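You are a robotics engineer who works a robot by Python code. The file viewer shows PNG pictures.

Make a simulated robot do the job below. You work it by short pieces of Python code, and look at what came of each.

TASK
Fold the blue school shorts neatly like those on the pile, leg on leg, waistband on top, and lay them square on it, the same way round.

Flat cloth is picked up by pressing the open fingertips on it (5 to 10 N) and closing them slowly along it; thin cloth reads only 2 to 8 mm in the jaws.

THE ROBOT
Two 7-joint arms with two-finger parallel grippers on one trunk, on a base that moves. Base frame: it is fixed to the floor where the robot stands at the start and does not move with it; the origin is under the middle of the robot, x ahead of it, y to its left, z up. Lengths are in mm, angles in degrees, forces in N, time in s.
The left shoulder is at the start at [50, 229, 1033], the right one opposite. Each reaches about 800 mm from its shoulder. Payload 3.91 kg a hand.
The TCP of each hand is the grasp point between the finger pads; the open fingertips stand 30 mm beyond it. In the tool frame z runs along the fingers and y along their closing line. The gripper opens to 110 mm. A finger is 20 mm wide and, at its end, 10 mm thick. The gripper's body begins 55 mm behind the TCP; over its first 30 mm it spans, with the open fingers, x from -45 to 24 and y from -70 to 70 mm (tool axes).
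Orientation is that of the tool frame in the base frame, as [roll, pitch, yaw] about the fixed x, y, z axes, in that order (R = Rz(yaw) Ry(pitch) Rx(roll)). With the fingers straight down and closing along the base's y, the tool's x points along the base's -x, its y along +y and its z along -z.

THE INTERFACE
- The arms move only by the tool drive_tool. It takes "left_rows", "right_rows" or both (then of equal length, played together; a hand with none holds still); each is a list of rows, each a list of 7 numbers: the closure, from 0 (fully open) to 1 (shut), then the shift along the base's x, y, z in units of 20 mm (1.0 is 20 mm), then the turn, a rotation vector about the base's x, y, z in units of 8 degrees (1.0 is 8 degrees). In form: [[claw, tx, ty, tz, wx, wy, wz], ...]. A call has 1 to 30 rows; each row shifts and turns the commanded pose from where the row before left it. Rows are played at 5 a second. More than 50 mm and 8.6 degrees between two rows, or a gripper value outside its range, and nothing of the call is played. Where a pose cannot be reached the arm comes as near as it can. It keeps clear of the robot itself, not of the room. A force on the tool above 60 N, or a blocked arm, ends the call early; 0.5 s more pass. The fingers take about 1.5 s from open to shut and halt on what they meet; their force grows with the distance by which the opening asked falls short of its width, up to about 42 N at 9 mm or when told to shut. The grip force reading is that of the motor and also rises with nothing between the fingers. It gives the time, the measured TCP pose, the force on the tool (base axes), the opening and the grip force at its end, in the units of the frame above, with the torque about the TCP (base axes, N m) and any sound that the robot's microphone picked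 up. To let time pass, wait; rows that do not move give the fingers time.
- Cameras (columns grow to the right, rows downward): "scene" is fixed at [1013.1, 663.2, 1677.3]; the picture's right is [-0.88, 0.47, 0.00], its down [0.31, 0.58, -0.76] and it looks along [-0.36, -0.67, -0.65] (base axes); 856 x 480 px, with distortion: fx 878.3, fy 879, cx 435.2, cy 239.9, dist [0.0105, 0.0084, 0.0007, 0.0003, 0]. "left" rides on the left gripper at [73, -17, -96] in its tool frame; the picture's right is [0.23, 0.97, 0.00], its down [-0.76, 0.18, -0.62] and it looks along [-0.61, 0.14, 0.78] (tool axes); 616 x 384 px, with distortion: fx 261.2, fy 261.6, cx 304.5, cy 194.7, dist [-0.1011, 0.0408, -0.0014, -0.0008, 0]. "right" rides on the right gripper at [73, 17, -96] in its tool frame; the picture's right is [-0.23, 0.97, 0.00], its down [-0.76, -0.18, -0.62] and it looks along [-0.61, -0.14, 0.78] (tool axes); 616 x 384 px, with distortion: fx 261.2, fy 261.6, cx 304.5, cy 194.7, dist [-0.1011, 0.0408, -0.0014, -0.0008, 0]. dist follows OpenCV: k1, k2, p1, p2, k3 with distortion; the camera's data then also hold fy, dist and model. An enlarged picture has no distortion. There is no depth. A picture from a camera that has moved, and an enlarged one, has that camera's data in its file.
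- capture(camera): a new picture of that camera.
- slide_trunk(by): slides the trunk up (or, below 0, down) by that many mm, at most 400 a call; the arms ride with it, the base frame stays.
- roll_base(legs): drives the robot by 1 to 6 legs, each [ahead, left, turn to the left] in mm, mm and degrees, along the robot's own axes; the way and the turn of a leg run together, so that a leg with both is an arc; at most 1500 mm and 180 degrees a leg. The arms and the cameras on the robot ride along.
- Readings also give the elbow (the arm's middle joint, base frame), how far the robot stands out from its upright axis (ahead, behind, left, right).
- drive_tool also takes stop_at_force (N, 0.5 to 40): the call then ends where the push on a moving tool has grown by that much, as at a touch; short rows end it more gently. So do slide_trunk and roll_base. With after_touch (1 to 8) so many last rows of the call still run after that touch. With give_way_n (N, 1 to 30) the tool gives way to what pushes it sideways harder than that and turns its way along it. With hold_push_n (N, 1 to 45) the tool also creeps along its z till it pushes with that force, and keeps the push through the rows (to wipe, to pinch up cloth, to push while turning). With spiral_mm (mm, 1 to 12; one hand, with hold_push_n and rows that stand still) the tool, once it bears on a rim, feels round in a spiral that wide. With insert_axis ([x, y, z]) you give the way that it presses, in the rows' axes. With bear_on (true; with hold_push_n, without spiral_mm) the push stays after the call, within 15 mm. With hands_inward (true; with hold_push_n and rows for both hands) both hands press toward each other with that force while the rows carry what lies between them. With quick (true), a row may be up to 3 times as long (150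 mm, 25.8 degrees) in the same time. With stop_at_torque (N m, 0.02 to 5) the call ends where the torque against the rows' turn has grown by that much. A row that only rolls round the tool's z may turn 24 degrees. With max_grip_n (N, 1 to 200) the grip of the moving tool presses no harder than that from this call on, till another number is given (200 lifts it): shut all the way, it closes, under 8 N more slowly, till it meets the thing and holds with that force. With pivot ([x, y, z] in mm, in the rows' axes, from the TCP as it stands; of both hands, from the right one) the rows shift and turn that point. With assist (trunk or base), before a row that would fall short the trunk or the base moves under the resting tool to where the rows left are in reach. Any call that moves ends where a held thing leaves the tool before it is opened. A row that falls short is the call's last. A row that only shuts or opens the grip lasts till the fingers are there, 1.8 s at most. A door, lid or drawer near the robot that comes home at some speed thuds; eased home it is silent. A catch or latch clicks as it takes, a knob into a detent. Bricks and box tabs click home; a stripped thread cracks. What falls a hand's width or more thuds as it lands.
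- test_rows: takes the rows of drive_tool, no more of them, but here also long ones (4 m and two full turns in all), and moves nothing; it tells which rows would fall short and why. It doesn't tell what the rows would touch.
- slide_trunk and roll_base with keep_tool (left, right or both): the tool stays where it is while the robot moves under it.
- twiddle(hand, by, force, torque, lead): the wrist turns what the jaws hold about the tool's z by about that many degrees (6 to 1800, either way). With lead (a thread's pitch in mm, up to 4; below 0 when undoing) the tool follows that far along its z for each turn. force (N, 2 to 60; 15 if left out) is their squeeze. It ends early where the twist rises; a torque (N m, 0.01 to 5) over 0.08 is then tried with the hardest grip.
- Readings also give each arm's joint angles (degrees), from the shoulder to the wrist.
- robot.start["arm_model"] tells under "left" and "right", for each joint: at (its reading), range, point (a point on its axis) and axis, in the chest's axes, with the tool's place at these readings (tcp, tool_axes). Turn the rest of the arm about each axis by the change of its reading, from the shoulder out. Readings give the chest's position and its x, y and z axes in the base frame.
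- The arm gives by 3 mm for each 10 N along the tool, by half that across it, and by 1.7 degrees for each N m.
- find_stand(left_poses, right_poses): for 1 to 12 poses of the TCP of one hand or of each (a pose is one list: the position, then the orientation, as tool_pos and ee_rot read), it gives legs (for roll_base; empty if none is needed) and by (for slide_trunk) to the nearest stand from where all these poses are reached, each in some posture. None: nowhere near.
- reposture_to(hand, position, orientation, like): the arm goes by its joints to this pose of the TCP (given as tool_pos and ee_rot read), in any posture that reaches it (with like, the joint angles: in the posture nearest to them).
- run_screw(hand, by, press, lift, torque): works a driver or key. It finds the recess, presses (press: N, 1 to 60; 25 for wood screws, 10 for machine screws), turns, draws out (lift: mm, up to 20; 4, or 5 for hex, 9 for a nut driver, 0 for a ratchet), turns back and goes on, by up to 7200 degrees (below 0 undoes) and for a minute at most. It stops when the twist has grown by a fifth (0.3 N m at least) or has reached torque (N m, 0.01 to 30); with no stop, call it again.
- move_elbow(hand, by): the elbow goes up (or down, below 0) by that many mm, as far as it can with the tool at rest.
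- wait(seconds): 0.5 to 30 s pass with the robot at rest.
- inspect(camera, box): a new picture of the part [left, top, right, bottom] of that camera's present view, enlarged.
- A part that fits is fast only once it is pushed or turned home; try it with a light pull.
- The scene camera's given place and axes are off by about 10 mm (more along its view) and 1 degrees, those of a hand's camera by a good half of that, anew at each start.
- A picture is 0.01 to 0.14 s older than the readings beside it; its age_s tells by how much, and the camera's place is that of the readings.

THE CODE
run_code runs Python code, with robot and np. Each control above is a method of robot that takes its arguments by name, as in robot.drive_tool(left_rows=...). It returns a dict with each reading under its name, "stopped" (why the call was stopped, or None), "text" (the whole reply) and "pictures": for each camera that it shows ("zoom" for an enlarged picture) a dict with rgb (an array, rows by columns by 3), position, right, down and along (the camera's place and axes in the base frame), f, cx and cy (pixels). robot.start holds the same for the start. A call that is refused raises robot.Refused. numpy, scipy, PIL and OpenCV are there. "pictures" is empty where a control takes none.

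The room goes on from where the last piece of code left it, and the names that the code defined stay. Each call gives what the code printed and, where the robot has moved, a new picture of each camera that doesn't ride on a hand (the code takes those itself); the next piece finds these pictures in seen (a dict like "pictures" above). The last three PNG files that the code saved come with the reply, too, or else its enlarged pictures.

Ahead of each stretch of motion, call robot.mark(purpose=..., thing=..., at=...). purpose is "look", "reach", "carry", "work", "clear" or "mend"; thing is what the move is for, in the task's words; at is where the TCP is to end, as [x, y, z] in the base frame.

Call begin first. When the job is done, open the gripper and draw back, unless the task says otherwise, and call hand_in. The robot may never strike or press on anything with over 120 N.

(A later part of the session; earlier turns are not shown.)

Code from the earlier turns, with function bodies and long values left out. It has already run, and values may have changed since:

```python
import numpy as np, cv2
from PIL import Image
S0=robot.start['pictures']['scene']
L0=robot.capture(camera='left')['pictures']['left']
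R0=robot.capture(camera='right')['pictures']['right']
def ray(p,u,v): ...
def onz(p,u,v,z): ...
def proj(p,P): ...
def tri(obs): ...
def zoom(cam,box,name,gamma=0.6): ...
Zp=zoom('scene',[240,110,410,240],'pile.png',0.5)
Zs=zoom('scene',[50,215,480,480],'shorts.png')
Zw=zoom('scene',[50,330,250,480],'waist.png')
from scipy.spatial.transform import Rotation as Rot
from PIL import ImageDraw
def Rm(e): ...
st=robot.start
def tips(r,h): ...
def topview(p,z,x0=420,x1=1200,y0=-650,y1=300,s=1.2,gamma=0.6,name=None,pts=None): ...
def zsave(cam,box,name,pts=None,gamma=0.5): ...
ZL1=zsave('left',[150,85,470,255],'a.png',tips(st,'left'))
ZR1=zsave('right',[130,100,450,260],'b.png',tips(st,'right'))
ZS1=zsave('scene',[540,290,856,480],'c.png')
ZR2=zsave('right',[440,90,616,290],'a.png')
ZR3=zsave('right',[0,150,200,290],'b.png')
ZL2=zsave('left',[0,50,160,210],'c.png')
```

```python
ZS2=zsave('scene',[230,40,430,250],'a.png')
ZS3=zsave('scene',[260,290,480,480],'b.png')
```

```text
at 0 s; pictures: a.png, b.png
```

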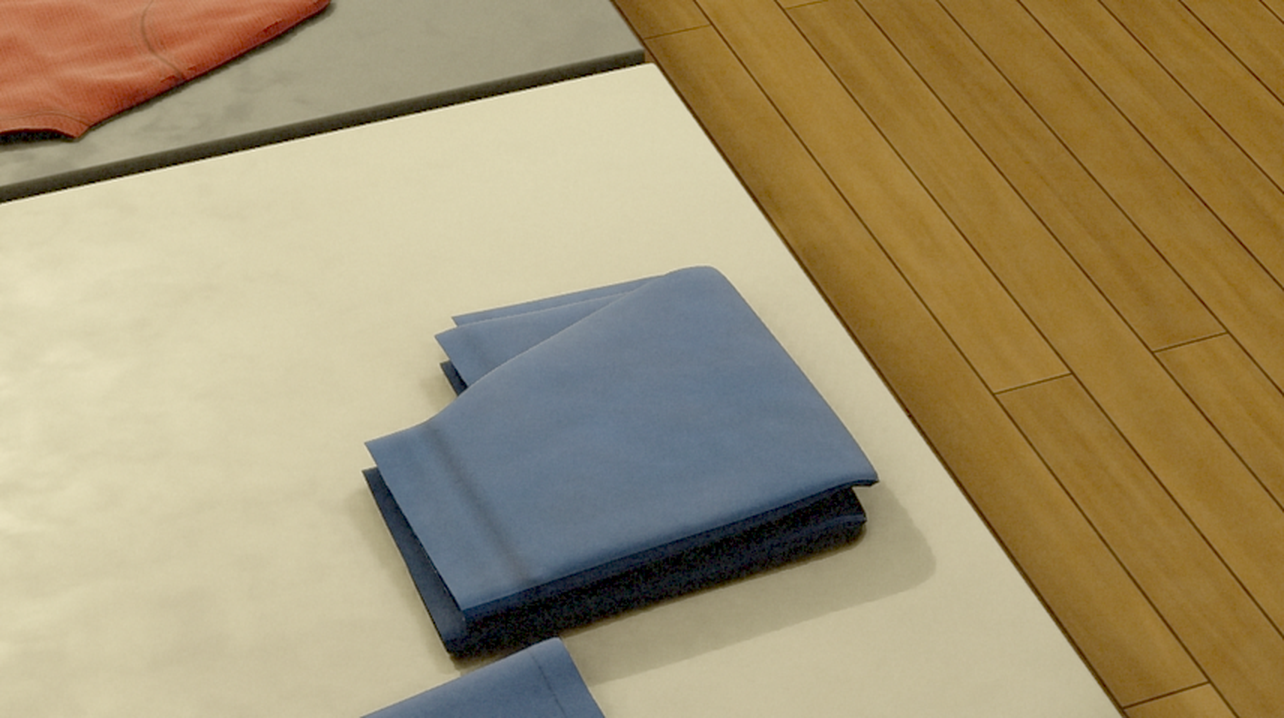

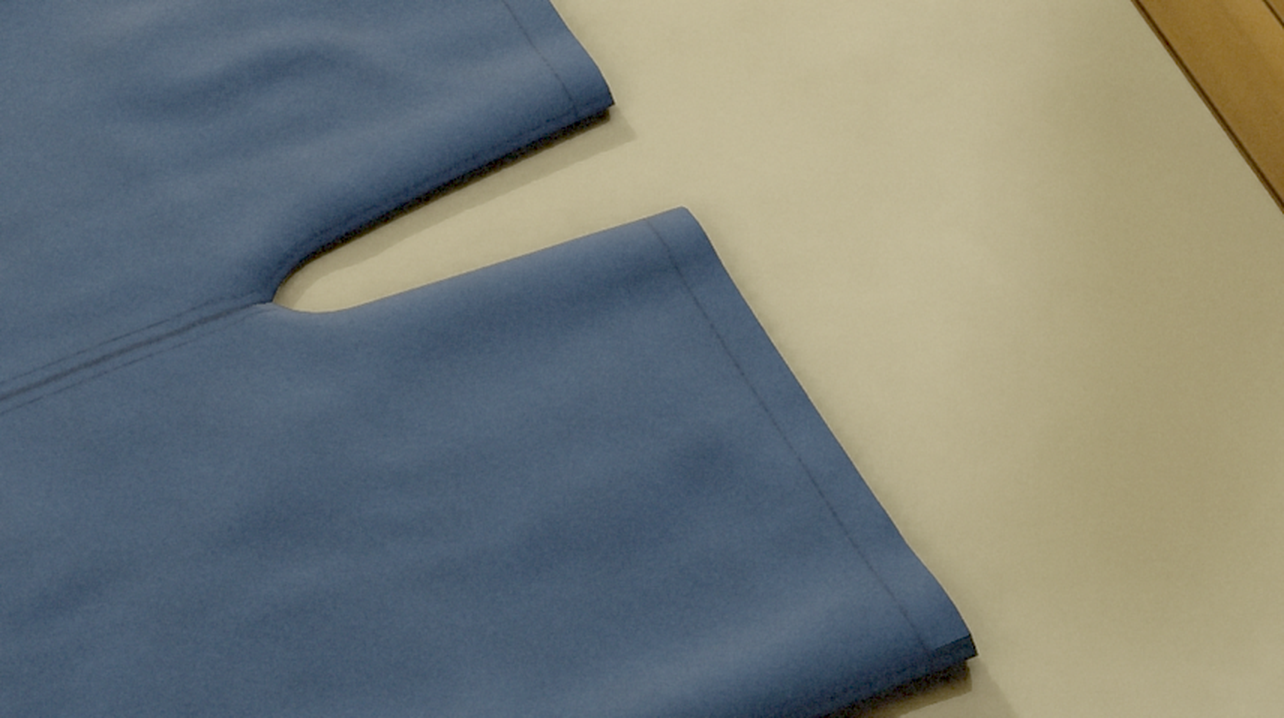

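```python
from scipy.optimize import least_squares
def sc15(z):
    z=dict(z); s=1.5; z['f']*=s; z['cx']=(z['cx']+.5)*s-.5; z['cy']=(z['cy']+.5)*s-.5; return z
ZRt,ZLt=sc15(Zright),sc15(Zleft)
def tp(r,h,v): return np.array(r[h+'_tool_pos'])+Rm(r[h+'_ee_rot'])@np.array(v,float)
def corr(p,x,Rt=np.eye(3)):
    q=dict(p); D=Rot.from_rotvec(Rt@np.radians(x[3:6])).as_matrix()
    q['position']=p['position']+Rt@x[:3]
    for k in('right','down','along'): q[k]=D@p[k]
    return q
RL0,RR0=Rm(st['left_ee_rot']),Rm(st['right_ee_rot'])
# known points: (cam, pic, u,v, hand, tool-vector)
known=[('s',ZRt,394,347,'right',(-10,-55,30)),('s',ZRt,473,325,'right',(10,-55,30)),('s',ZRt,709,617,'right',(-10,55,30)),
('s',ZLt,348,238,'left',(-10,-55,30)),('s',ZLt,438,208,'left',(10,-55,30)),('s',ZLt,786,614,'left',(-10,55,30)),
('l',ZL1,213,173,'left',(10,-55,30)),('l',ZL1,215,304,'left',(-10,-55,30)),('l',ZL1,1043,357,'left',(10,55,30)),('l',ZL1,978,463,'left',(-10,55,30)),
('r',ZR1,303,338,'right',(10,-55,30)),('r',ZR1,354,432,'right',(-10,-55,30)),('r',ZR1,1028,191,'right',(10,55,30)),('r',ZR1,1031,310,'right',(-10,55,30))]
shared={'TL':[('s',ZS1,332,623),('l',ZL1,834,312),('r',ZR2,1187,129)],
'TR':[('s',ZS2,655,63),('r',ZR3,162,291)],
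'hemLo':[('s',ZS3,976,648),('l',ZL1,592,578),('r',ZR2,861,499)],
'hemLi':[('s',ZS3,684,207),('l',ZL1,191,506)],
'hemRo':[('s',ZS2,556,637),('l',ZL2,332,613)],
'tray':[('s',ZS1,383,656),('l',ZL1,895,366),('r',ZR2,1279,151)],
'pileW':[('s',ZS2,464,611),('l',ZL2,272,689)],
'pileN':[('s',ZS2,712,267),('r',ZR3,879,363)],
}
names=list(shared)
def unpack(x): return {'s':(x[0:6],np.eye(3)),'l':(x[6:12],RL0),'r':(x[12:18],RR0)},{'left':x[18:21],'right':x[21:24]},x[24:].reshape(-1,3)
def res(x,verbose=False):
    C,H,P=unpack(x); out=[]
    def cam(c,p):
        q=corr(p,*C[c])
        if c!='s': q['position']=q['position']+H['left' if c=='l' else 'right']
        return q
    for c,p,u,v,h,t in known:
        e=(proj(cam(c,p),tp(st,h,t)+H[h])-[u,v]); out+=list(e/4)
        if verbose: print(c,h,t,e.round(1))
    for n,Q in zip(names,P):
        for c,p,u,v in shared[n]:
            e=proj(cam(c,p),Q)-[u,v]; out+=list(e/(3 if n in('TL','TR','tray') else 8))
            if verbose: print(n,c,e.round(1))
    out.append((P[0][2]-P[1][2])/0.5)
    out+=list(x[0:3]/8)+list(x[3:6]/0.8)+list(x[6:9]/4)+list(x[9:12]/0.5)+list(x[12:15]/4)+list(x[15:18]/0.5)+list(x[18:24]/2.5)
    return np.array(out)
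x0=np.concatenate([np.zeros(24)]+[tri([o[1:] for o in shared[n]])[0] for n in names])
sol=least_squares(res,x0); res(sol.x,True)
np.set_printoptions(suppress=True,precision=2,linewidth=150)
C,H,P=unpack(sol.x); print({k:v[0] for k,v in C.items()},H)
cov=np.linalg.inv(sol.jac.T@sol.jac); sd=np.sqrt(np.diag(cov))[24:].reshape(-1,3)
for n,q,s in zip(names,P,sd): print(n,q,s)
```

```text
s right (-10, -55, 30) [-2.4  1.1]
s right (10, -55, 30) [ 2.1 -0.7]
s right (-10, 55, 30) [ 0.3 -1.8]
s left (-10, -55, 30) [0.4 1.9]
s left (10, -55, 30) [4.2 0.2]
s left (-10, 55, 30) [-4.5 -1.9]
l left (10, -55, 30) [ 1.2 -5.5]
l left (-10, -55, 30) [1.4 7.3]
l left (10, 55, 30) [-1.3 -3.9]
l left (-10, 55, 30) [-2.   3.9]
r right (10, -55, 30) [-1.5 -0.8]
r right (-10, -55, 30) [3.5 5.1]
r right (10, 55, 30) [-0.2 -3.7]
r right (-10, 55, 30) [-0.4 -0.9]
TL s [ 5.8 -2. ]
TL l [4.2 5. ]
TL r [-5.8  1.3]
TR s [-0.1  1.5]
TR r [-0.4  0.2]
hemLo s [5.2 0.8]
hemLo l [1.6 5.7]
hemLo r [-6.6  1.8]
hemLi s [0.3 0.3]
hemLi l [-0.5  0.3]
hemRo s [0.7 1.8]
hemRo l [-1.1  0.6]
tray s [-6.6  2. ]
tray l [-4.  -6.7]
tray r [ 6.4 -0.3]
pileW s [-0.2 -0.7]
pileW l [ 0.4 -0.2]
pileN s [0.1 0.1]
pileN r [-0.1  0.1]
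{'s': array([  1.28, -13.58,  -6.55,   1.25,  -0.03,   0.11]), 'l': array([-7.72, -0.36,  5.26,  0.41, -0.18, -0.25]), 'r': array([ 5.3 ,  6.75, -6.82, -0.06, -0.49, -0.45])} {'left': array([-1.31,  0.75, -0.19]), 'right': array([1.19, 0.58, 0.83])}
TL [528.17 219.84 784.05] [2.57 2.48 3.  ]
TR [ 465.46 -774.88  784.08] [3.32 6.14 3.03]
hemLo [702.9  147.31 794.54] [3.51 3.24 4.12]
hemLi [703.86 -62.45 787.98] [3.71 4.48 5.51]
hemRo [ 704.99 -327.2   791.42] [3.88 6.13 5.86]
tray [534.67 243.98 800.22] [2.56 2.52 3.  ]
pileW [ 738.34 -350.85  803.35] [3.97 6.31 5.81]
pileN [ 531.56 -544.74  804.31] [3.88 5.89 5.32]
at 0 s; pictures: none, as the robot has not moved
```

```python
CS=C['s'][0].copy(); CL=C['l'][0].copy(); CR=C['r'][0].copy()
def cs(p): return corr(p,CS)
def ch(p,r,h): return corr(p,CL if h=='left' else CR,Rm(r[h+'_ee_rot']))
topview(cs(S0),792,name='top.png',y0=-650,y1=250,s=1.3,x0=450,x1=1150)
ZW=sc15(Zw); ZP=sc15(Zp); ZSS=sc15(Zs)
for n,p,u,v,z in [('waistR',ZW,277,98,797),('waist front mid',ZW,473,468,792),('waist back mid',ZW,405,520,787),('seam top',ZW,606,418,792),('crotch',ZW,1227,192,790),('waistR band low',ZW,397,63,796),
 ('hemRo',ZSS,752,32,794),('hemRi',ZSS,905,274,790),('hemLi',ZSS,960,352,792),('hemLo',ZSS,1166,668,792),('notch',ZSS,518,147,792),('hip',ZSS,540,119,794),('side',ZSS,380,212,794),
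 ('pile waist centre',ZP,383,600,812),('pile waist side',ZP,221,329,812),('pile fold centre',ZP,1052,390,812),('pile fold side',ZP,780,44,812),('pile hem',ZP,335,156,805),('pile hem2',ZP,362,126,803),('low waist centre',ZP,357,668,786),('low waist side',ZP,218,374,797),('low fold centre',ZP,1032,456,795)]:
    print(n,onz(cs(p),u,v,z).round())
```

```text
waistR [1064. -232.  797.]
waist front mid [1045.  -90.  792.]
waist back mid [1064.  -86.  787.]
seam top [1012.  -89.  792.]
crotch [847. -88. 790.]
waistR band low [1032. -231.  796.]
hemRo [ 705. -324.  794.]
hemRi [ 705. -120.  790.]
hemLi [704. -59. 792.]
hemLo [703. 145. 792.]
notch [ 849. -297.  792.]
hip [ 832. -310.  794.]
side [ 927. -281.  794.]
pile waist centre [ 741. -340.  812.]
pile waist side [ 740. -476.  812.]
pile fold centre [ 539. -339.  812.]
pile fold side [ 537. -535.  812.]
pile hem [ 678. -552.  805.]
pile hem2 [ 664. -566.  803.]
low waist centre [ 749. -347.  786.]
low waist side [ 743. -475.  797.]
low fold centre [ 548. -334.  795.]
at 0 s; pictures: top.png
```

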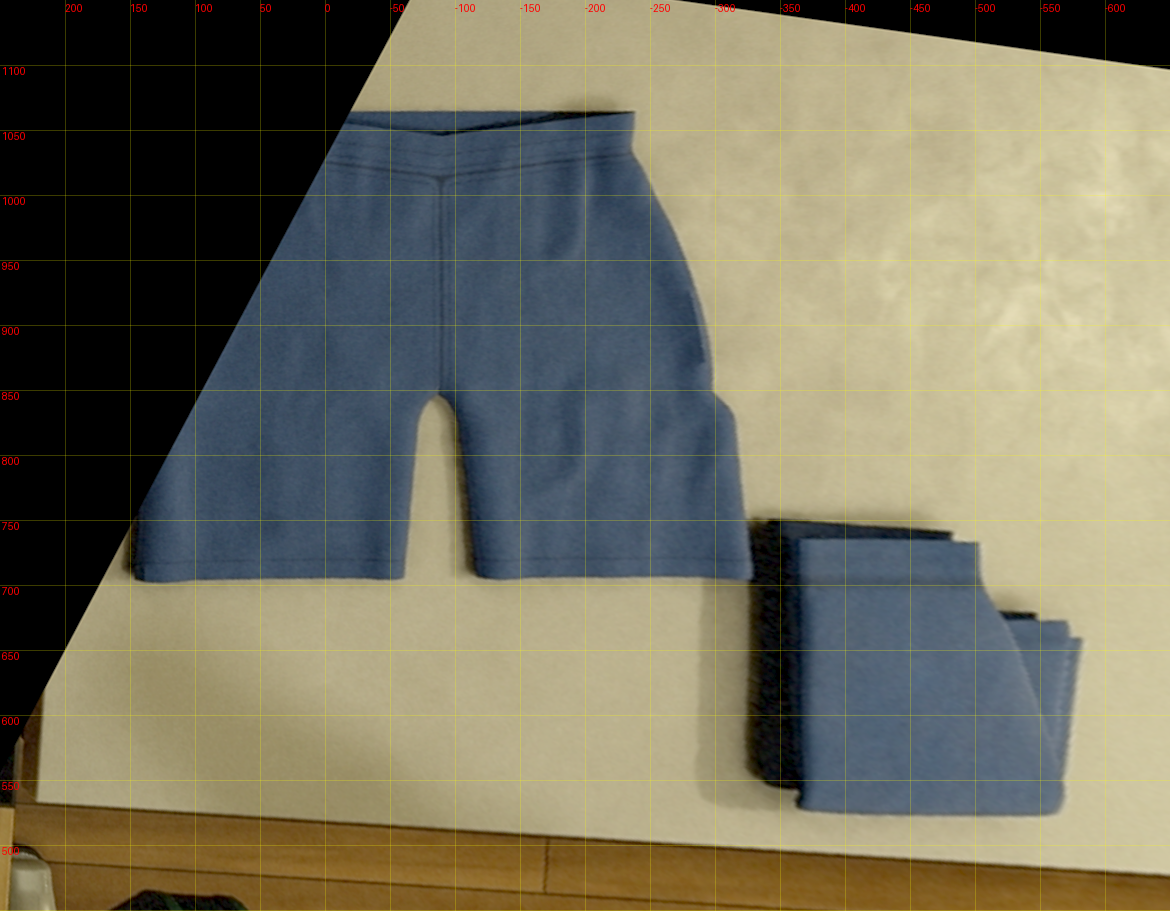

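```python
ZB=zsave('scene',[560,60,856,420],'a.png',gamma=0.4)
def ony(p,u,v,y):
    o,r=ray(p,u,v); return o+r*(y-o[1])/r[1]
S=cs(S0)
for n,u,v,y in [('knee',592,340,-190),('knee2',620,365,-110),('toe',645,445,-130),('white',762,180,0),('white',762,180,-80),('hip',735,200,-130),('thigh',715,230,-140)]:
    print(n,ony(S,u,v,y).round())
im=Image.fromarray((255*(ZB['rgb']/255.)**0.4).astype(np.uint8));d=ImageDraw.Draw(im)
for x in (0,100,200):
    pts=[tuple(proj(cs(ZB),[x,0,z])) for z in range(400,1101,100)]
    d.line(pts,fill='red')
    for z,q in zip(range(400,1101,100),pts): d.text(q,f'{x},{z}',fill='yellow')
im.save('a.png')
import inspect as ins
print([m for m in dir(robot) if not m.startswith('_')])
```

```text
knee [ 211. -190.  412.]
knee2 [ 207. -110.  421.]
toe [  53. -130.   43.]
white [128.   0. 900.]
white [ 19. -80. 805.]
hip [   4. -130.  722.]
thigh [  19. -140.  652.]
['Refused', 'start']
at 0 s; pictures: a.png
```

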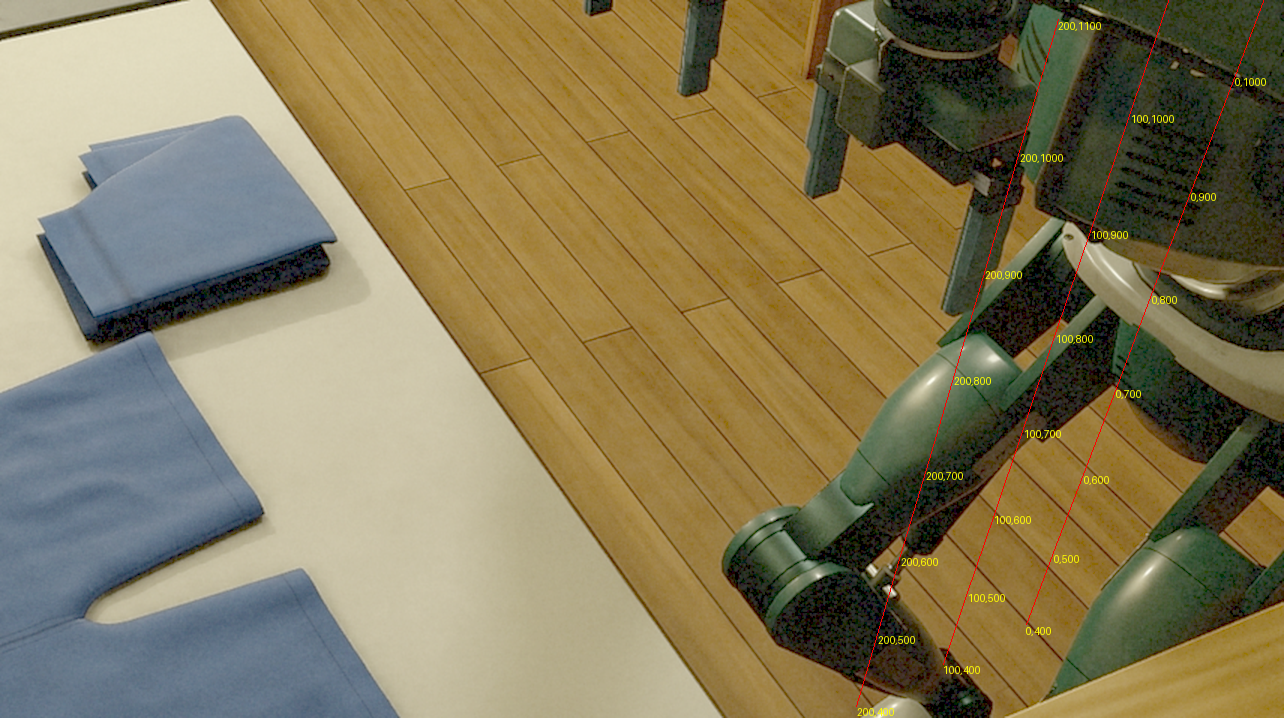

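```python
AM=robot.start['arm_model']
def rotax(a,t):
    a=np.array(a,float);a/=np.linalg.norm(a);K=np.array([[0,-a[2],a[1]],[a[2],0,-a[0]],[-a[1],a[0],0]])
    return np.eye(3)+np.sin(t)*K+(1-np.cos(t))*K@K
def fk(h,q):
    m=AM[h];R=np.eye(3);t=np.zeros(3);pts=[];axs=[]
    for i in range(7):
        p=np.array(m['point'][i]);pts.append(R@p+t);axs.append(R@np.array(m['axis'][i]))
        Ri=rotax(m['axis'][i],np.radians(q[i]-m['at'][i]))
        t=t+R@(p-Ri@p);R=R@Ri
    R0=Rot.from_matrix(np.array(m['tool_axes']).T).as_matrix()
    return R@np.array(m['tcp'])+t,R@R0,np.array(pts),np.array(axs)
print(fk('left',AM['left']['at'])[:2],RL0)
def ik(h,P,R,q0,it=60):
    q=np.array(q0,float);rg=np.array(AM[h]['range']);lo=rg[:,0]+3;hi=rg[:,1]-3
    for _ in range(it):
        p,Rc,pts,axs=fk(h,q)
        e=np.concatenate([(P-p),200*Rot.from_matrix(R@Rc.T).as_rotvec()])
        if np.linalg.norm(e)<0.3: break
        J=np.vstack([np.cross(axs,p-pts).T,200*axs.T])
        w=np.ones(7)
        for _2 in range(2):
            Jw=J*w; dq=w*(Jw.T@np.linalg.solve(Jw@Jw.T+25*np.eye(6),e))
            qn=q+np.degrees(dq); bad=((qn<lo)&(dq<0))|((qn>hi)&(dq>0))
            if not bad.any(): break
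            w[bad]=0.02
        dq=np.degrees(dq); dq*=min(1,15/max(1e-9,np.abs(dq).max()))
        q=np.clip(q+dq,lo,hi)
    return q,np.linalg.norm(e)
for h in AM:
    pts=np.array(AM[h]['point']);print(np.linalg.norm(pts[3]-pts[1]),np.linalg.norm(pts[5]-pts[3]))
    best=max((np.linalg.norm(fk(h,[0,0,0,e,0,0,0])[2][5]-pts[1]),e) for e in range(2,60,2));print(best)
    print([(e,round(np.linalg.norm(fk(h,[0,0,0,e,0,0,0])[2][5]-pts[1]))) for e in range(10,80,10)])
def Rz(a): return rotax([0,0,1],np.radians(a))
def Rx(a): return rotax([1,0,0],np.radians(a))
def Ry(a): return rotax([0,1,0],np.radians(a))
RD=Rm([180,0,180])
def eul(R): return Rot.from_matrix(R).as_euler('xyz',degrees=True)
print(robot.find_stand(left_poses=[[725,125,814,180,0,180],[725,-303,830,180,0,180]],right_poses=[[1030,35,814,180,0,180],[1030,-213,830,180,0,180]]))
print(robot.find_stand(right_poses=[[725,125,814,180,0,180],[725,-303,830,180,0,180]],left_poses=[[1030,35,814,180,0,180],[1030,-213,830,180,0,180]]))
```

```text
(array([406.1,  94.1,  57.8]), array([[-1.  ,  0.  ,  0.01],
       [ 0.  ,  1.  ,  0.  ],
       [-0.01,  0.  , -1.  ]])) [[-1.    0.    0.01]
 [ 0.    1.    0.  ]
 [-0.01  0.   -1.  ]]
310.59282026473176 300.70601922808265
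(np.float64(611.2957009739094), 8)
[(10, 611), (20, 608), (30, 600), (40, 587), (50, 570), (60, 548), (70, 523)]
310.69116498542405 300.6426949054309
(np.float64(611.3354605222861), 8)
[(10, 611), (20, 608), (30, 600), (40, 587), (50, 570), (60, 548), (70, 523)]
{'stopped': None, 'text': 'legs: None\nby: None', 'legs': None, 'by': None, 'pictures': {}}
{'stopped': None, 'text': 'legs: None\nby: None', 'legs': None, 'by': None, 'pictures': {}}
at 0 s; pictures: scene
```

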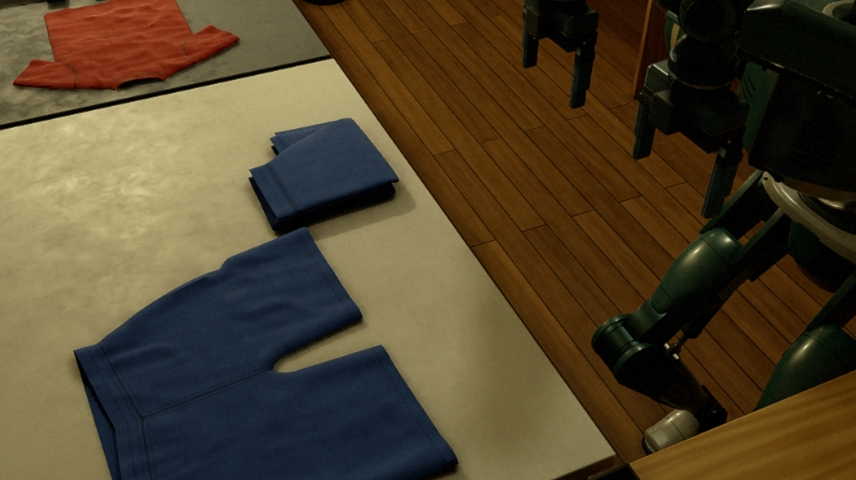

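```python
ZB2=zsave('scene',[660,130,856,350],'a.png',gamma=0.4)
ZB3=zsave('scene',[690,0,856,200],'b.png',gamma=0.35)
def sym(p,a,b):
    o1,r1=ray(p,*a);o2,r2=ray(p,*b);M=np.array([1,-1,1]);o2=o2*M;r2=r2*M
    t=np.linalg.lstsq(np.stack([r1,-r2],1),o2-o1,rcond=None)[0]
    return (o1+t[0]*r1).round(),(o2+t[1]*r2).round()
print(sym(cs(ZB),(1100,297),(1255,418)))
print(sym(cs(ZB),(975,335),(1190,528)))
```

```text
(array([-61., -84., 711.]), array([-61., -84., 711.]))
(array([  32., -125.,  674.]), array([  36., -125.,  671.]))
at 0 s; pictures: a.png, b.png
```

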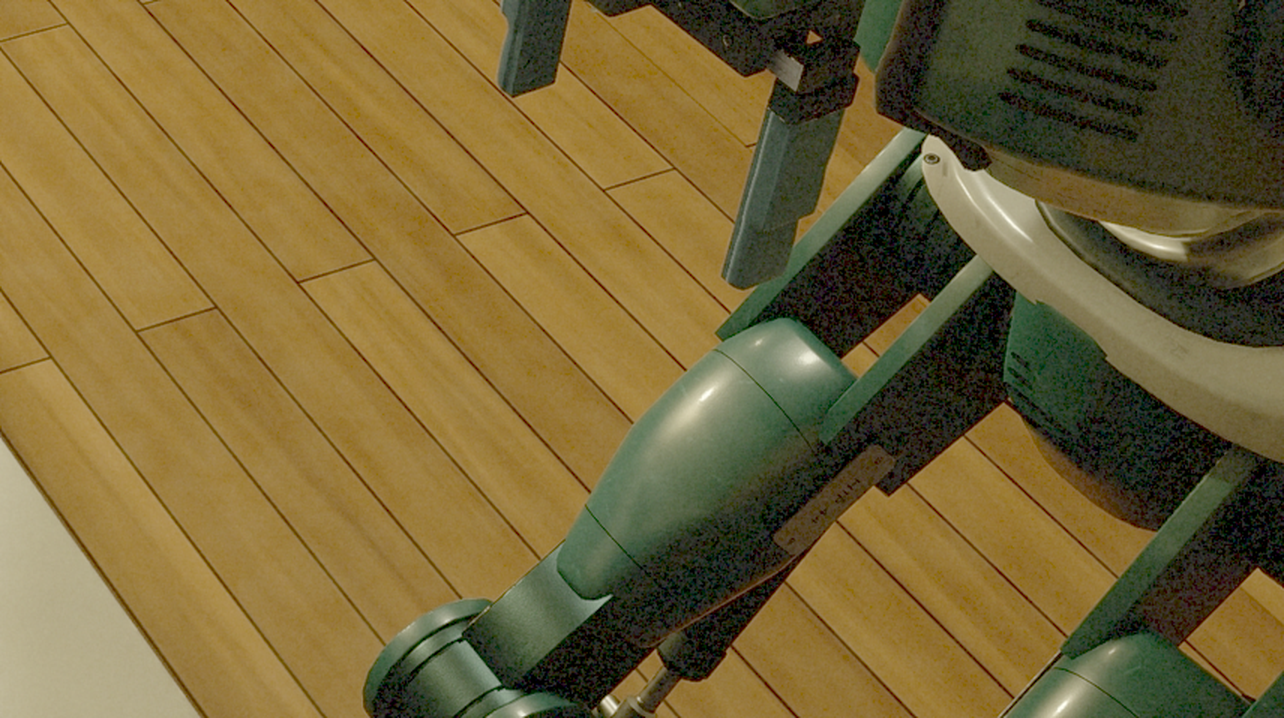

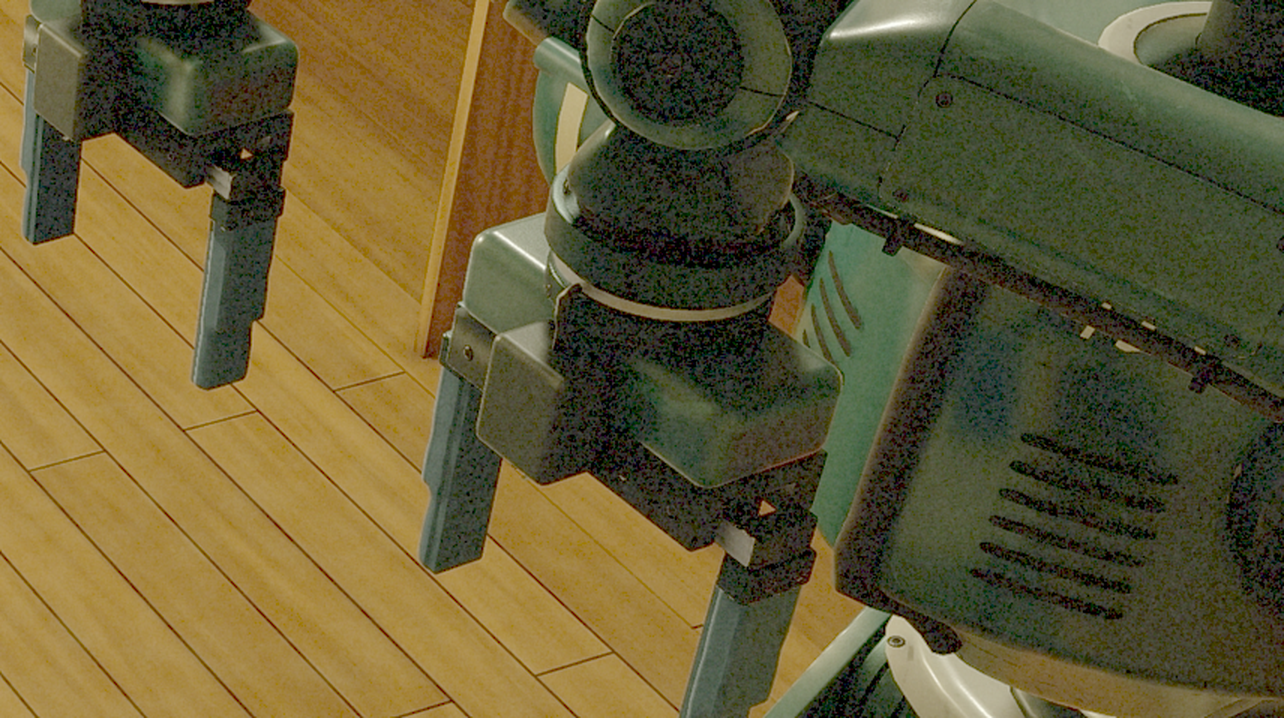

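```python
from scipy.spatial.transform import Slerp
RF=Rz(180)@RD   # fingers down, closing along y, camera on the far side
def mkrows(start,poses,claws):
    rows=[];P0,R0_=start
    for (P,R),c in zip(poses,claws):
        rows.append([float(c)]+list(map(float,(np.array(P)-P0)/20))+list(map(float,Rot.from_matrix(R@R0_.T).as_rotvec(degrees=True)/8)))
        P0,R0_=np.array(P,float),R
    return rows
def cur(r,h): return np.array(r[h+'_tool_pos'],float),Rm(r[h+'_ee_rot'])
def tcp(tip,R): return np.array(tip,float)-30*R[:,2]
def emu(poses,b,dz=0):
    M=Rz(-b[2]);return [(M@(np.array(P)-[b[0],b[1],dz]),M@R) for P,R in poses]
ZT=784
def arc(x,y0,y1,t,hfac,zend):
    c=(y0+y1)/2;r=(y0-y1)/2
    return np.array([x,c+r*np.cos(np.pi*t),ZT+3+hfac*r*np.sin(np.pi*t)+zend*t])
def fold1(tiltF,leanF,leanN,n=12,xf=1025,xn=730,tiltN=0):
    L=[];Rr=[]
    for t in np.linspace(0,1,n+1):
        s=np.clip((t-0.3)/0.6,0,1)
        Rn=Rx(leanN*s)@Ry(-tiltN)@RF;Rf=Rx(leanF*s)@Ry(-tiltF)@RF
        L.append((tcp(arc(xn,125,-260,t,0.95,12),Rn),Rn));Rr.append((tcp(arc(xf,40,-175,t,0.95,12),Rf),Rf))
    return L,Rr
print((Rx(30)@Ry(-20)@RF)[:,2])
def testfold(b,tiltF,leanF,leanN,dz=0,tiltN=0):
    L,Rr=fold1(tiltF,leanF,leanN,tiltN=tiltN)
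    L=emu(L,b,dz);Rr=emu(Rr,b,dz)
    out={}
    for h,ps,sg in (('left',L,1),('right',Rr,-1)):
        P0,R0_=cur(st,h);Pa=ps[0][0]+[0,0,60]
        pre=[(P0+(Pa-P0)*0.33,Rz(sg*55)@R0_),(P0+(Pa-P0)*0.66,Rz(sg*110)@R0_),(Pa,ps[0][1])]
        out[h+'_rows']=mkrows((P0,R0_),pre+ps,[0.5]*30)
    return robot.test_rows(**out)
for b,tf,lf,ln in [((375,-70,10),20,30,0),((380,-90,8),20,30,10),((385,-70,5),22,35,15),((375,-50,10),15,35,0)]:
    print(b,tf,lf,ln,testfold(b,tf,lf,ln)['text'])
```

```text
[ 0.34  0.47 -0.81]
(375, -70, 10) 20 30 0 left hand would fall short: row 14, 15, 16 (row 14: joint 2 at its end (1 is at the shoulder); short by 15.0 mm and 0.0 degrees; no clear posture reaches the last pose from here; it does with the base 71.0 mm ahead and -71.0 to the left; it does with the tool turned by [-12.0, -9.0, 0.0] degrees about the base axes; with assist the robot looks for a place from which the rows are in reach)
(380, -90, 8) 20 30 10 left hand would fall short: row 14, 15, 16 (row 14: joint 2 at its end (1 is at the shoulder); short by 16.0 mm and 1.0 degrees; no clear posture reaches the last pose from here; it does with the base 71.0 mm ahead and -71.0 to the left; it does with the tool turned by [-24.0, -18.0, -4.0] degrees about the base axes; with assist the robot looks for a place from which the rows are in reach)
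(385, -70, 5) 22 35 15 left hand would fall short: row 13, 14, 15, 16 (row 13: the arm would meet the robot's body; short by 12.0 mm and 1.0 degrees; no clear posture reaches the last pose from here; it does with the base 71.0 mm ahead and -71.0 to the left; it does with the tool turned by [-23.0, -19.0, -5.0] degrees about the base axes; with assist the robot looks for a place from which the rows are in reach)
(375, -50, 10) 15 35 0 left hand would fall short: row 14, 15, 16 (row 14: joint 2 at its end (1 is at the shoulder); short by 47.0 mm and 0.0 degrees; no clear posture reaches the last pose from here; it does with the base 71.0 mm ahead and -71.0 to the left; it does with the tool turned by [-25.0, -17.0, 0.0] degrees about the base axes; with assist the robot looks for a place from which the rows are in reach)
at 0 s; pictures: scene
```

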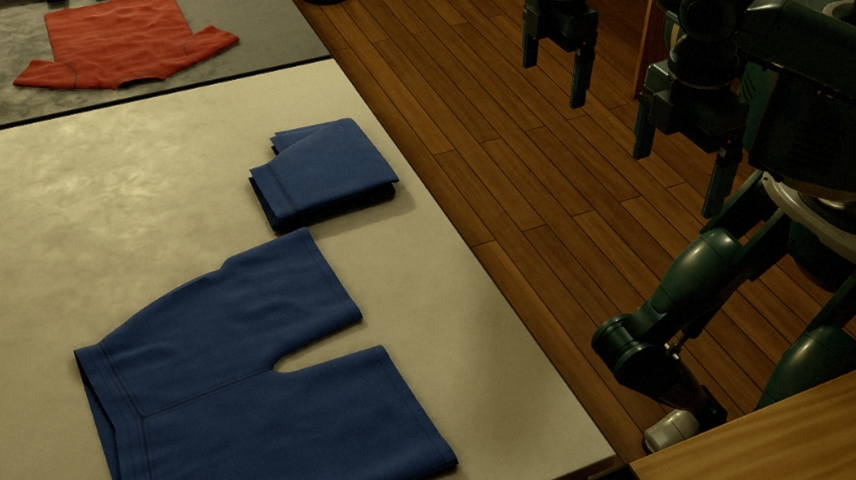

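```python
for b,tf,lf,ln in [((380,-105,10),22,30,0),((380,-120,10),25,30,0),((380,-130,12),25,30,10),((380,-150,15),27,30,10),((390,-110,6),25,30,0),((375,-120,15),20,30,0),((370,-150,20),22,30,0),((370,-130,20),20,30,0)]:
    print(b,tf,lf,ln,testfold(b,tf,lf,ln)['text'][:330])
```

```text
(380, -105, 10) 22 30 0 every row is in reach
(380, -120, 10) 25 30 0 every row is in reach
(380, -130, 12) 25 30 10 left hand would fall short: row 15, 16 (row 15: joint 2 at its end (1 is at the shoulder); short by 34.0 mm and 1.0 degrees; no clear posture reaches the last pose from here; it does with the base 0.0 mm ahead and -100.0 to the left; it does with the tool turned by [-13.0, -8.0, -2.0] degrees about the base axes; with assist the
(380, -150, 15) 27 30 10 left hand would fall short: row 15, 16 (row 15: joint 2 at its end (1 is at the shoulder); short by 25.0 mm and 1.0 degrees; no clear posture reaches the last pose from here; it does with the base 0.0 mm ahead and -100.0 to the left; it does with the tool turned by [-13.0, -7.0, -2.0] degrees about the base axes; with assist the
(390, -110, 6) 25 30 0 every row is in reach
(375, -120, 15) 20 30 0 left hand would fall short: row 15, 16 (row 15: joint 2 at its end (1 is at the shoulder); short by 17.0 mm and 0.0 degrees; no clear posture reaches the last pose from here; it does with the base 0.0 mm ahead and -100.0 to the left; it does with the tool turned by [-13.0, -8.0, 0.0] degrees about the base axes; with assist the 
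(370, -150, 20) 22 30 0 left hand would fall short: row 15, 16 (row 15: joint 2 at its end (1 is at the shoulder); short by 13.0 mm and 0.0 degrees; no clear posture reaches the last pose from here; it does with the base 0.0 mm ahead and -100.0 to the left; it does with the tool turned by [-14.0, -6.0, 0.0] degrees about the base axes; with assist the 
(370, -130, 20) 20 30 0 left hand would fall short: row 14, 15, 16 (row 14: joint 2 at its end (1 is at the shoulder); short by 12.0 mm and 0.0 degrees; no clear posture reaches the last pose from here; it does with the base 0.0 mm ahead and -100.0 to the left; it does with the tool turned by [-14.0, -6.0, 0.0] degrees about the base axes; with assist
at 0 s; pictures: scene
```

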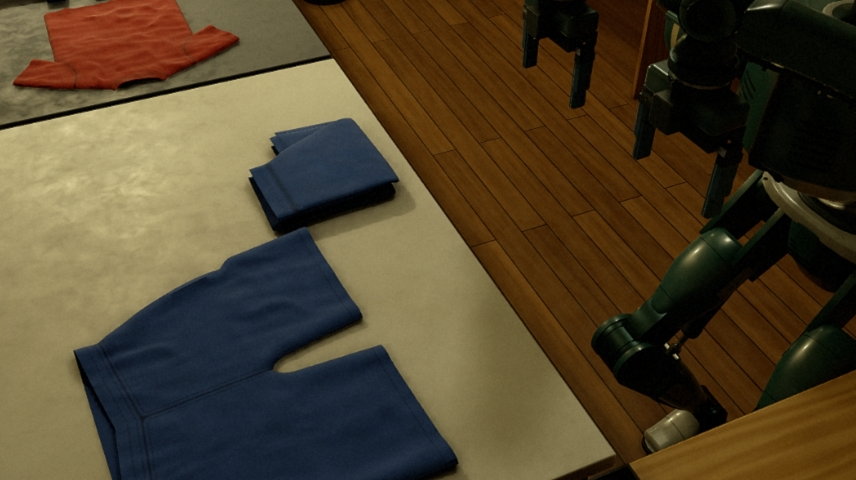

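```python
Lc=ch(L0,st,'left');Rc=ch(R0,st,'right')
print('left table leg foot',onz(Lc,320,60,0).round(),onz(Rc,407,51,0).round())
print('right table leg foot',onz(Rc,186,88,0).round())
for y in (-165,-175,-185): print(ony(cs(ZS1),241,200,y).round())
for y in (-65,-75,-85): print(ony(cs(ZS1),324,310,y).round())
print('toe',onz(cs(ZS1),432,570,10).round(),onz(cs(ZS1),455,620,10).round())
ZL3=zsave('left',[260,20,420,170],'a.png',gamma=0.35)
ZR4=zsave('right',[380,0,616,150],'b.png',gamma=0.35)
```

```text
left table leg foot [556. 186.   0.] [558. 187.   0.]
right table leg foot [ 500. -746.    0.]
[ 235. -165.  442.]
[ 225. -175.  427.]
[ 215. -185.  412.]
[266. -65. 483.]
[256. -75. 467.]
[246. -85. 450.]
toe [  32. -158.   10.] [  42. -124.   10.]
at 0 s; pictures: a.png, b.png
```

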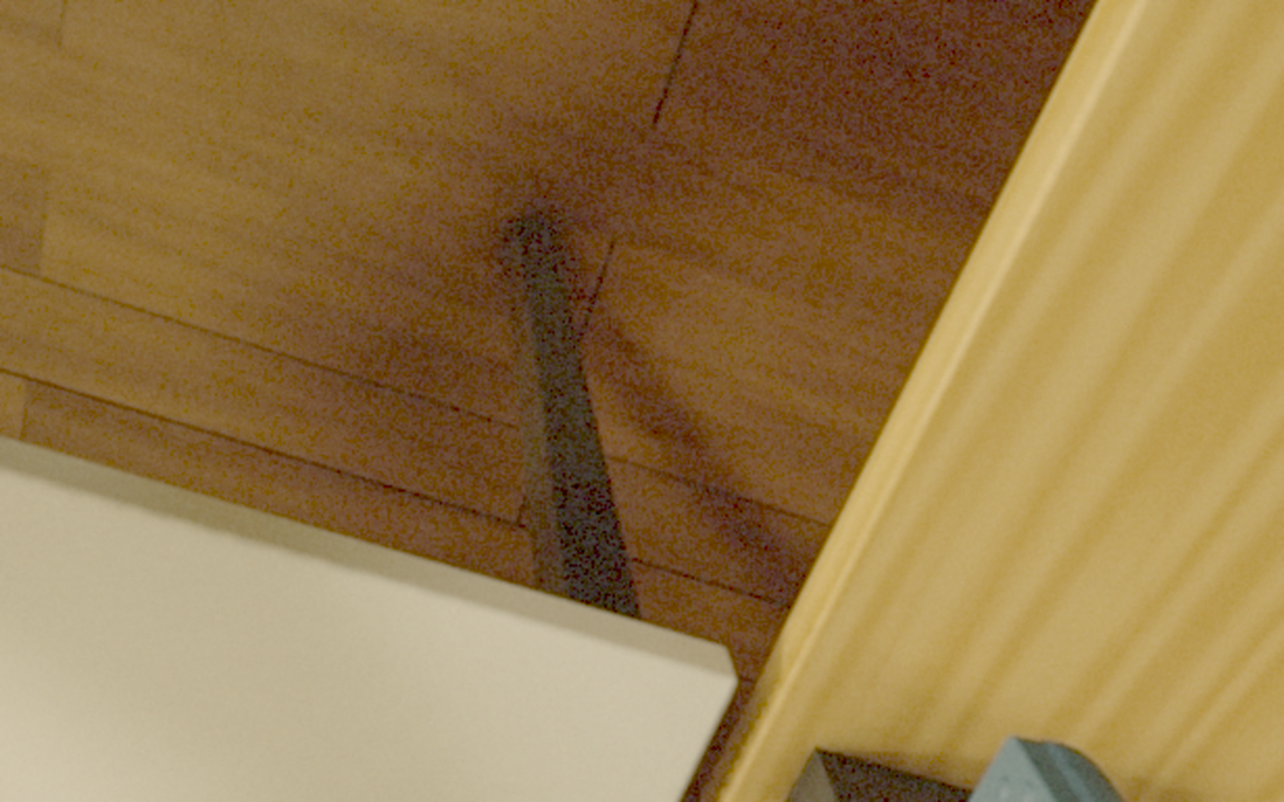

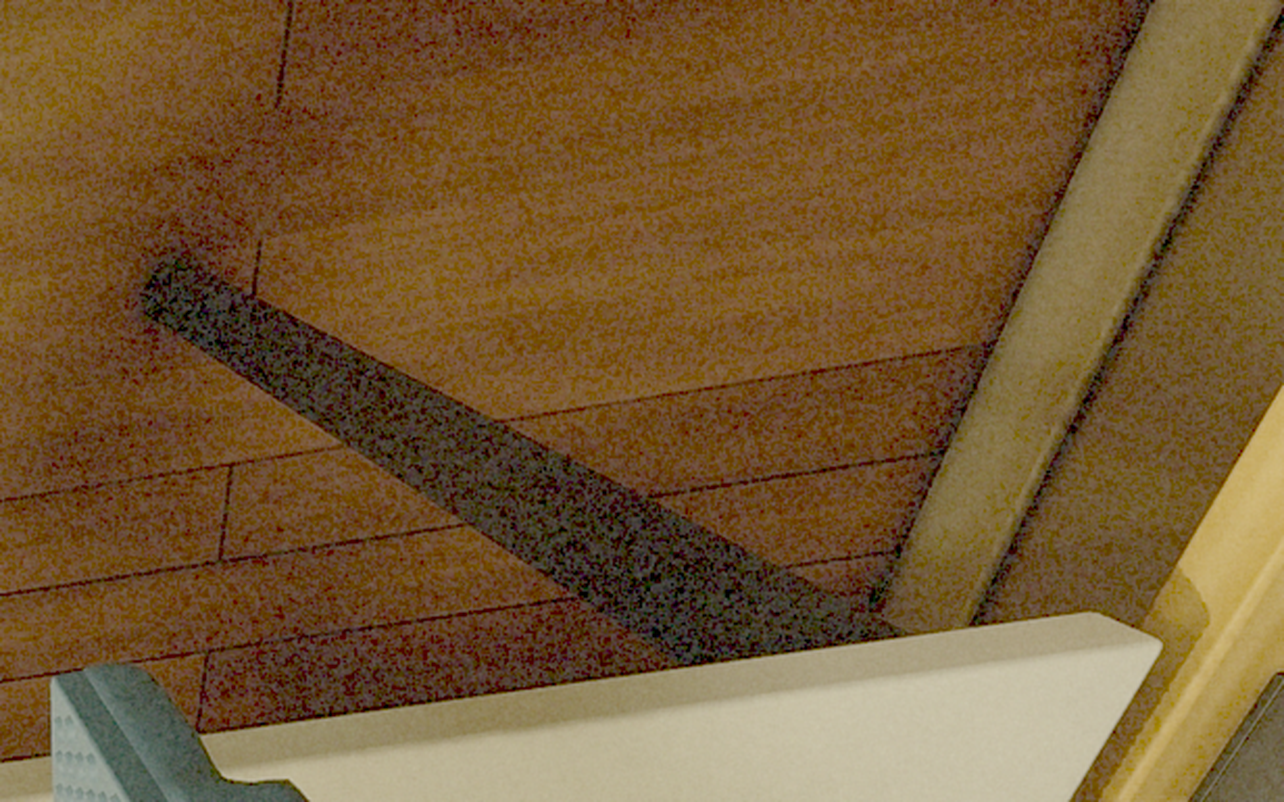

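```python
p=cs(ZB2)
for n,u,v in [('corner',878,108),('notch',990,165),('mid',1100,220),('ring',1130,250),('left',1200,232),('vent',1070,110)]:
    print(n,[ony(p,u,v,y).round().tolist() for y in (-100,-50,0,50,100)])
# step 2 poses
RL2=Rz(-90)@RD; RR2=Rz(90)@RD
print(RL2[:,0],RR2[:,0])
def test2(b,b2,tilt,yl=-110,yr=-250):
    L,Rr=fold1(22,30,0); out={}
    for h,ps,sg,R2,y in (('left',L,1,RL2,yl),('right',Rr,-1,RR2,yr)):
        ps=emu(ps,b);P0,R0_=cur(st,h);Pa=ps[0][0]+[0,0,60]
        pre=[(P0+(Pa-P0)*0.5,Rz(sg*80)@R0_),(Pa,ps[0][1])]
        mid=[(ps[-1][0]+[0,0,70],ps[-1][1])]+emu([(np.array([850,y,884.]),R2),(np.array([850,y,816.]),R2),(np.array([850,y,1040.]),R2)],b)
        Rt=Ry(-tilt)@R2
        end=emu([(tcp([720,y-270,1000],Ry(-20)@R2),Ry(-20)@R2),(tcp([650,y-270,900],Rt),Rt),(tcp([560,y-270,825],Rt),Rt),(tcp([560,y-270,825],Rt)-70*Rt[:,2],Rt)],b2)
        out[h+'_rows']=mkrows((P0,R0_),pre+[ps[0],ps[6],ps[-1]]+mid+end,[0.5]*30)
    return robot.test_rows(**out)['text']
for b2,t in [((150,-450,0),45),((120,-450,0),60),((180,-450,0),45),((80,-450,0),60)]:
    print(b2,t,test2((385,-110,9),b2,t)[:500])
```

```text
corner [[37.0, -100.0, 832.0], [102.0, -50.0, 888.0], [167.0, 0.0, 944.0], [232.0, 50.0, 1000.0], [297.0, 100.0, 1056.0]]
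notch [[-64.0, -100.0, 761.0], [8.0, -50.0, 821.0], [80.0, 0.0, 882.0], [152.0, 50.0, 943.0], [224.0, 100.0, 1003.0]]
mid [[-174.0, -100.0, 683.0], [-95.0, -50.0, 749.0], [-15.0, 0.0, 814.0], [64.0, 50.0, 880.0], [143.0, 100.0, 946.0]]
ring [[-212.0, -100.0, 647.0], [-130.0, -50.0, 715.0], [-48.0, 0.0, 783.0], [33.0, 50.0, 852.0], [115.0, 100.0, 920.0]]
left [[-271.0, -100.0, 637.0], [-185.0, -50.0, 706.0], [-100.0, 0.0, 775.0], [-14.0, 50.0, 844.0], [72.0, 100.0, 913.0]]
vent [[-113.0, -100.0, 779.0], [-38.0, -50.0, 838.0], [38.0, 0.0, 898.0], [113.0, 50.0, 957.0], [188.0, 100.0, 1017.0]]
[0. 1. 0.] [-0. -1.  0.]
(150, -450, 0) 45 left hand would fall short: row 11, 12, 13 (row 11: joint 3, 7 at its end (1 is at the shoulder); short by 50.0 mm and 9.0 degrees; the last pose is in reach with the trunk moved by -50.0 mm; with assist the robot looks for a place from which the rows are in reach)
right hand would fall short: row 13 (row 13: joint 6, 7 at its end (1 is at the shoulder); short by 57.0 mm and 0.0 degrees; the last pose is in reach with the trunk moved by -50.0 mm; with assist the robot looks for a place from whic
(120, -450, 0) 60 left hand would fall short: row 12, 13 (row 12: joint 5, 7 at its end (1 is at the shoulder); short by 88.0 mm and 0.0 degrees; the last pose is in reach with the trunk moved by 50.0 mm; with assist the robot looks for a place from which the rows are in reach)
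right hand would fall short: row 12, 13 (row 12: joint 5, 7 at its end (1 is at the shoulder); short by 88.0 mm and 0.0 degrees; the last pose is in reach with the trunk moved by 50.0 mm; with assist the robot looks for a place from which 
(180, -450, 0) 45 left hand would fall short: row 11, 12, 13 (row 11: joint 3, 7 at its end (1 is at the shoulder); short by 55.0 mm and 10.0 degrees; the last pose is in reach with the trunk moved by 100.0 mm; with assist the robot looks for a place from which the rows are in reach)
right hand would fall short: row 12, 13 (row 12: joint 6, 7 at its end (1 is at the shoulder); short by 30.0 mm and 0.0 degrees; the last pose is in reach with the trunk moved by 100.0 mm; with assist the robot looks for a place from
(80, -450, 0) 60 left hand would fall short: row 12, 13 (row 12: joint 5, 7 at its end (1 is at the shoulder); short by 70.0 mm and 0.0 degrees; another posture of the arm reaches the last pose; with assist the robot looks for a place from which the rows are in reach)
right hand would fall short: row 12, 13 (row 12: joint 5, 7 at its end (1 is at the shoulder); short by 70.0 mm and 0.0 degrees; another posture of the arm reaches the last pose; with assist the robot looks for a place from which the rows are in re
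at 0 s; pictures: scene
```

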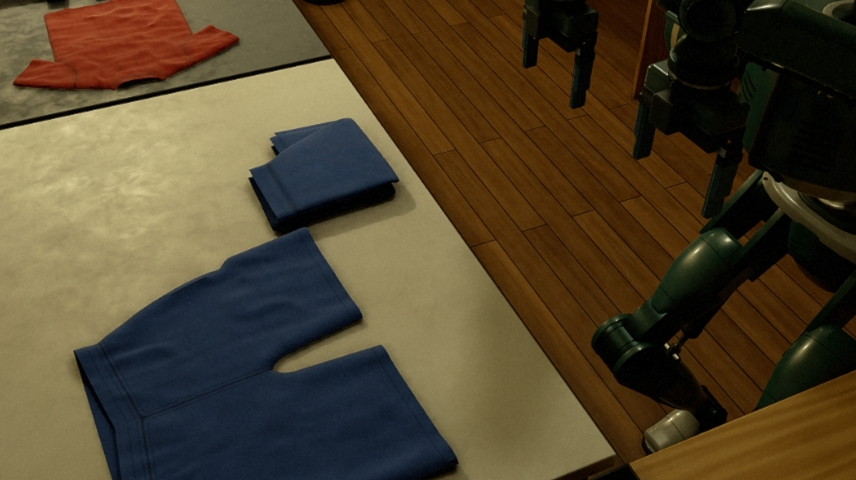

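```python
rng=np.random.default_rng(0)
def postures(h,P,R,b,dz=0,n=60):
    (P,R),=emu([(P,R)],b,dz);P=P-[0,0,1033]
    rg=np.array(AM[h]['range']);out=[]
    for _ in range(n):
        q,e=ik(h,P,R,rng.uniform(rg[:,0],rg[:,1]),it=50)
        if e<1: out.append((fk(h,q)[2][3],q))
    out.sort(key=lambda a:(np.sign(a[1][5]),np.sign(a[1][2]),a[0][2]));return out
for R2,name in((RL2,'out'),(RR2,'in')):
    Rt=Ry(-50)@R2
    print(name)
    for el,q in postures('left',tcp([560,-380,825],Rt),Rt,(100,-450,0),n=40): print(el.round(),q.round())
```

```text
out
[ 178.  246. -282.] [  22.    6.  -41.  129.  -15. -104.  -54.]
[ 181.  250. -281.] [  22.    6.  -41.  129.  -14. -104.  -54.]
[311. 369. -93.] [  70.   30.  -86.  129.   23. -100.    0.]
[334. 347.  43.] [ 100.   26. -114.  129.   36.  -86.   24.]
[333. 331.  76.] [ 107.   22. -121.  129.   39.  -81.   30.]
[ 119.  161. -295.] [ 10. -11. -31. 129. 153.  96. 106.]
[  97.  125. -289.] [  6. -18. -28. 129. 149.  92.  99.]
[326. 367. -34.] [  84.   30.  -99.  129. -151.   94. -169.]
[332. 359.   7.] [  93.   28. -107.  129. -147.   90. -162.]
[325. 296. 129.] [ 118.   15. -130.  129. -138.   73. -140.]
in
[ 109.  145. -293.] [  8. -14. -30. 129. -29. -94. 103.]
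[ 108.  143. -293.] [  8. -14. -29. 129. -29. -94. 102.]
[  98.  128. -290.] [  6. -17. -28. 129. -31. -92.  99.]
[  96.  123. -288.] [  5. -18. -28. 129. -32. -92.  98.]
[  94.  121. -288.] [  5. -19. -28. 129. -32. -92.  98.]
[  94.  121. -288.] [  5. -19. -28. 129. -32. -92.  98.]
[ 177.  245. -283.] [  21.    5.  -41.  130.  -15. -104.  125.]
[ 234.  311. -237.] [  35.   18.  -53.  129.   -1. -106.  145.]
[ 241.  318. -228.] [  38.   20.  -55.  129.    1. -106.  148.]
[ 246.  324. -221.] [  39.   21.  -57.  129.    2. -106.  150.]
[ 273.  348. -180.] [  50.   26.  -66.  129.   10. -105.  161.]
[310. 258. 168.] [ 126.    8. -137.  129.   44.  -66. -131.]
[ 115.  155. -295.] [  9. -12. -30. 129. 152.  96. -75.]
[ 110.  147. -293.] [  8. -14. -30. 129. 151.  95. -77.]
[  91.  116. -286.] [  5. -20. -27. 129. 148.  91. -83.]
[  90.  114. -286.] [  5. -20. -27. 129. 147.  91. -84.]
[312. 369. -91.] [  70.   30.  -86.  129. -157.  100.    0.]
[316. 370. -78.] [  74.   31.  -89.  129. -156.   98.    3.]
[326. 367. -36.] [  83.   30.  -98.  129. -151.   95.   11.]
[334. 348.  41.] [ 100.   26. -114.  129. -144.   86.   24.]
[331. 318.  99.] [ 112.   20. -125.  129. -140.   78.   34.]
[329. 311. 110.] [ 114.   18. -127.  129. -139.   77.   36.]
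[326. 300. 124.] [ 117.   16. -129.  129. -138.   74.   39.]
[291. 218. 195.] [ 132.    0. -143.  129. -136.   59.   57.]
[288. 212. 199.] [ 133.   -1. -144.  129. -136.   58.   58.]
at 0 s; pictures: none, as the robot has not moved
```

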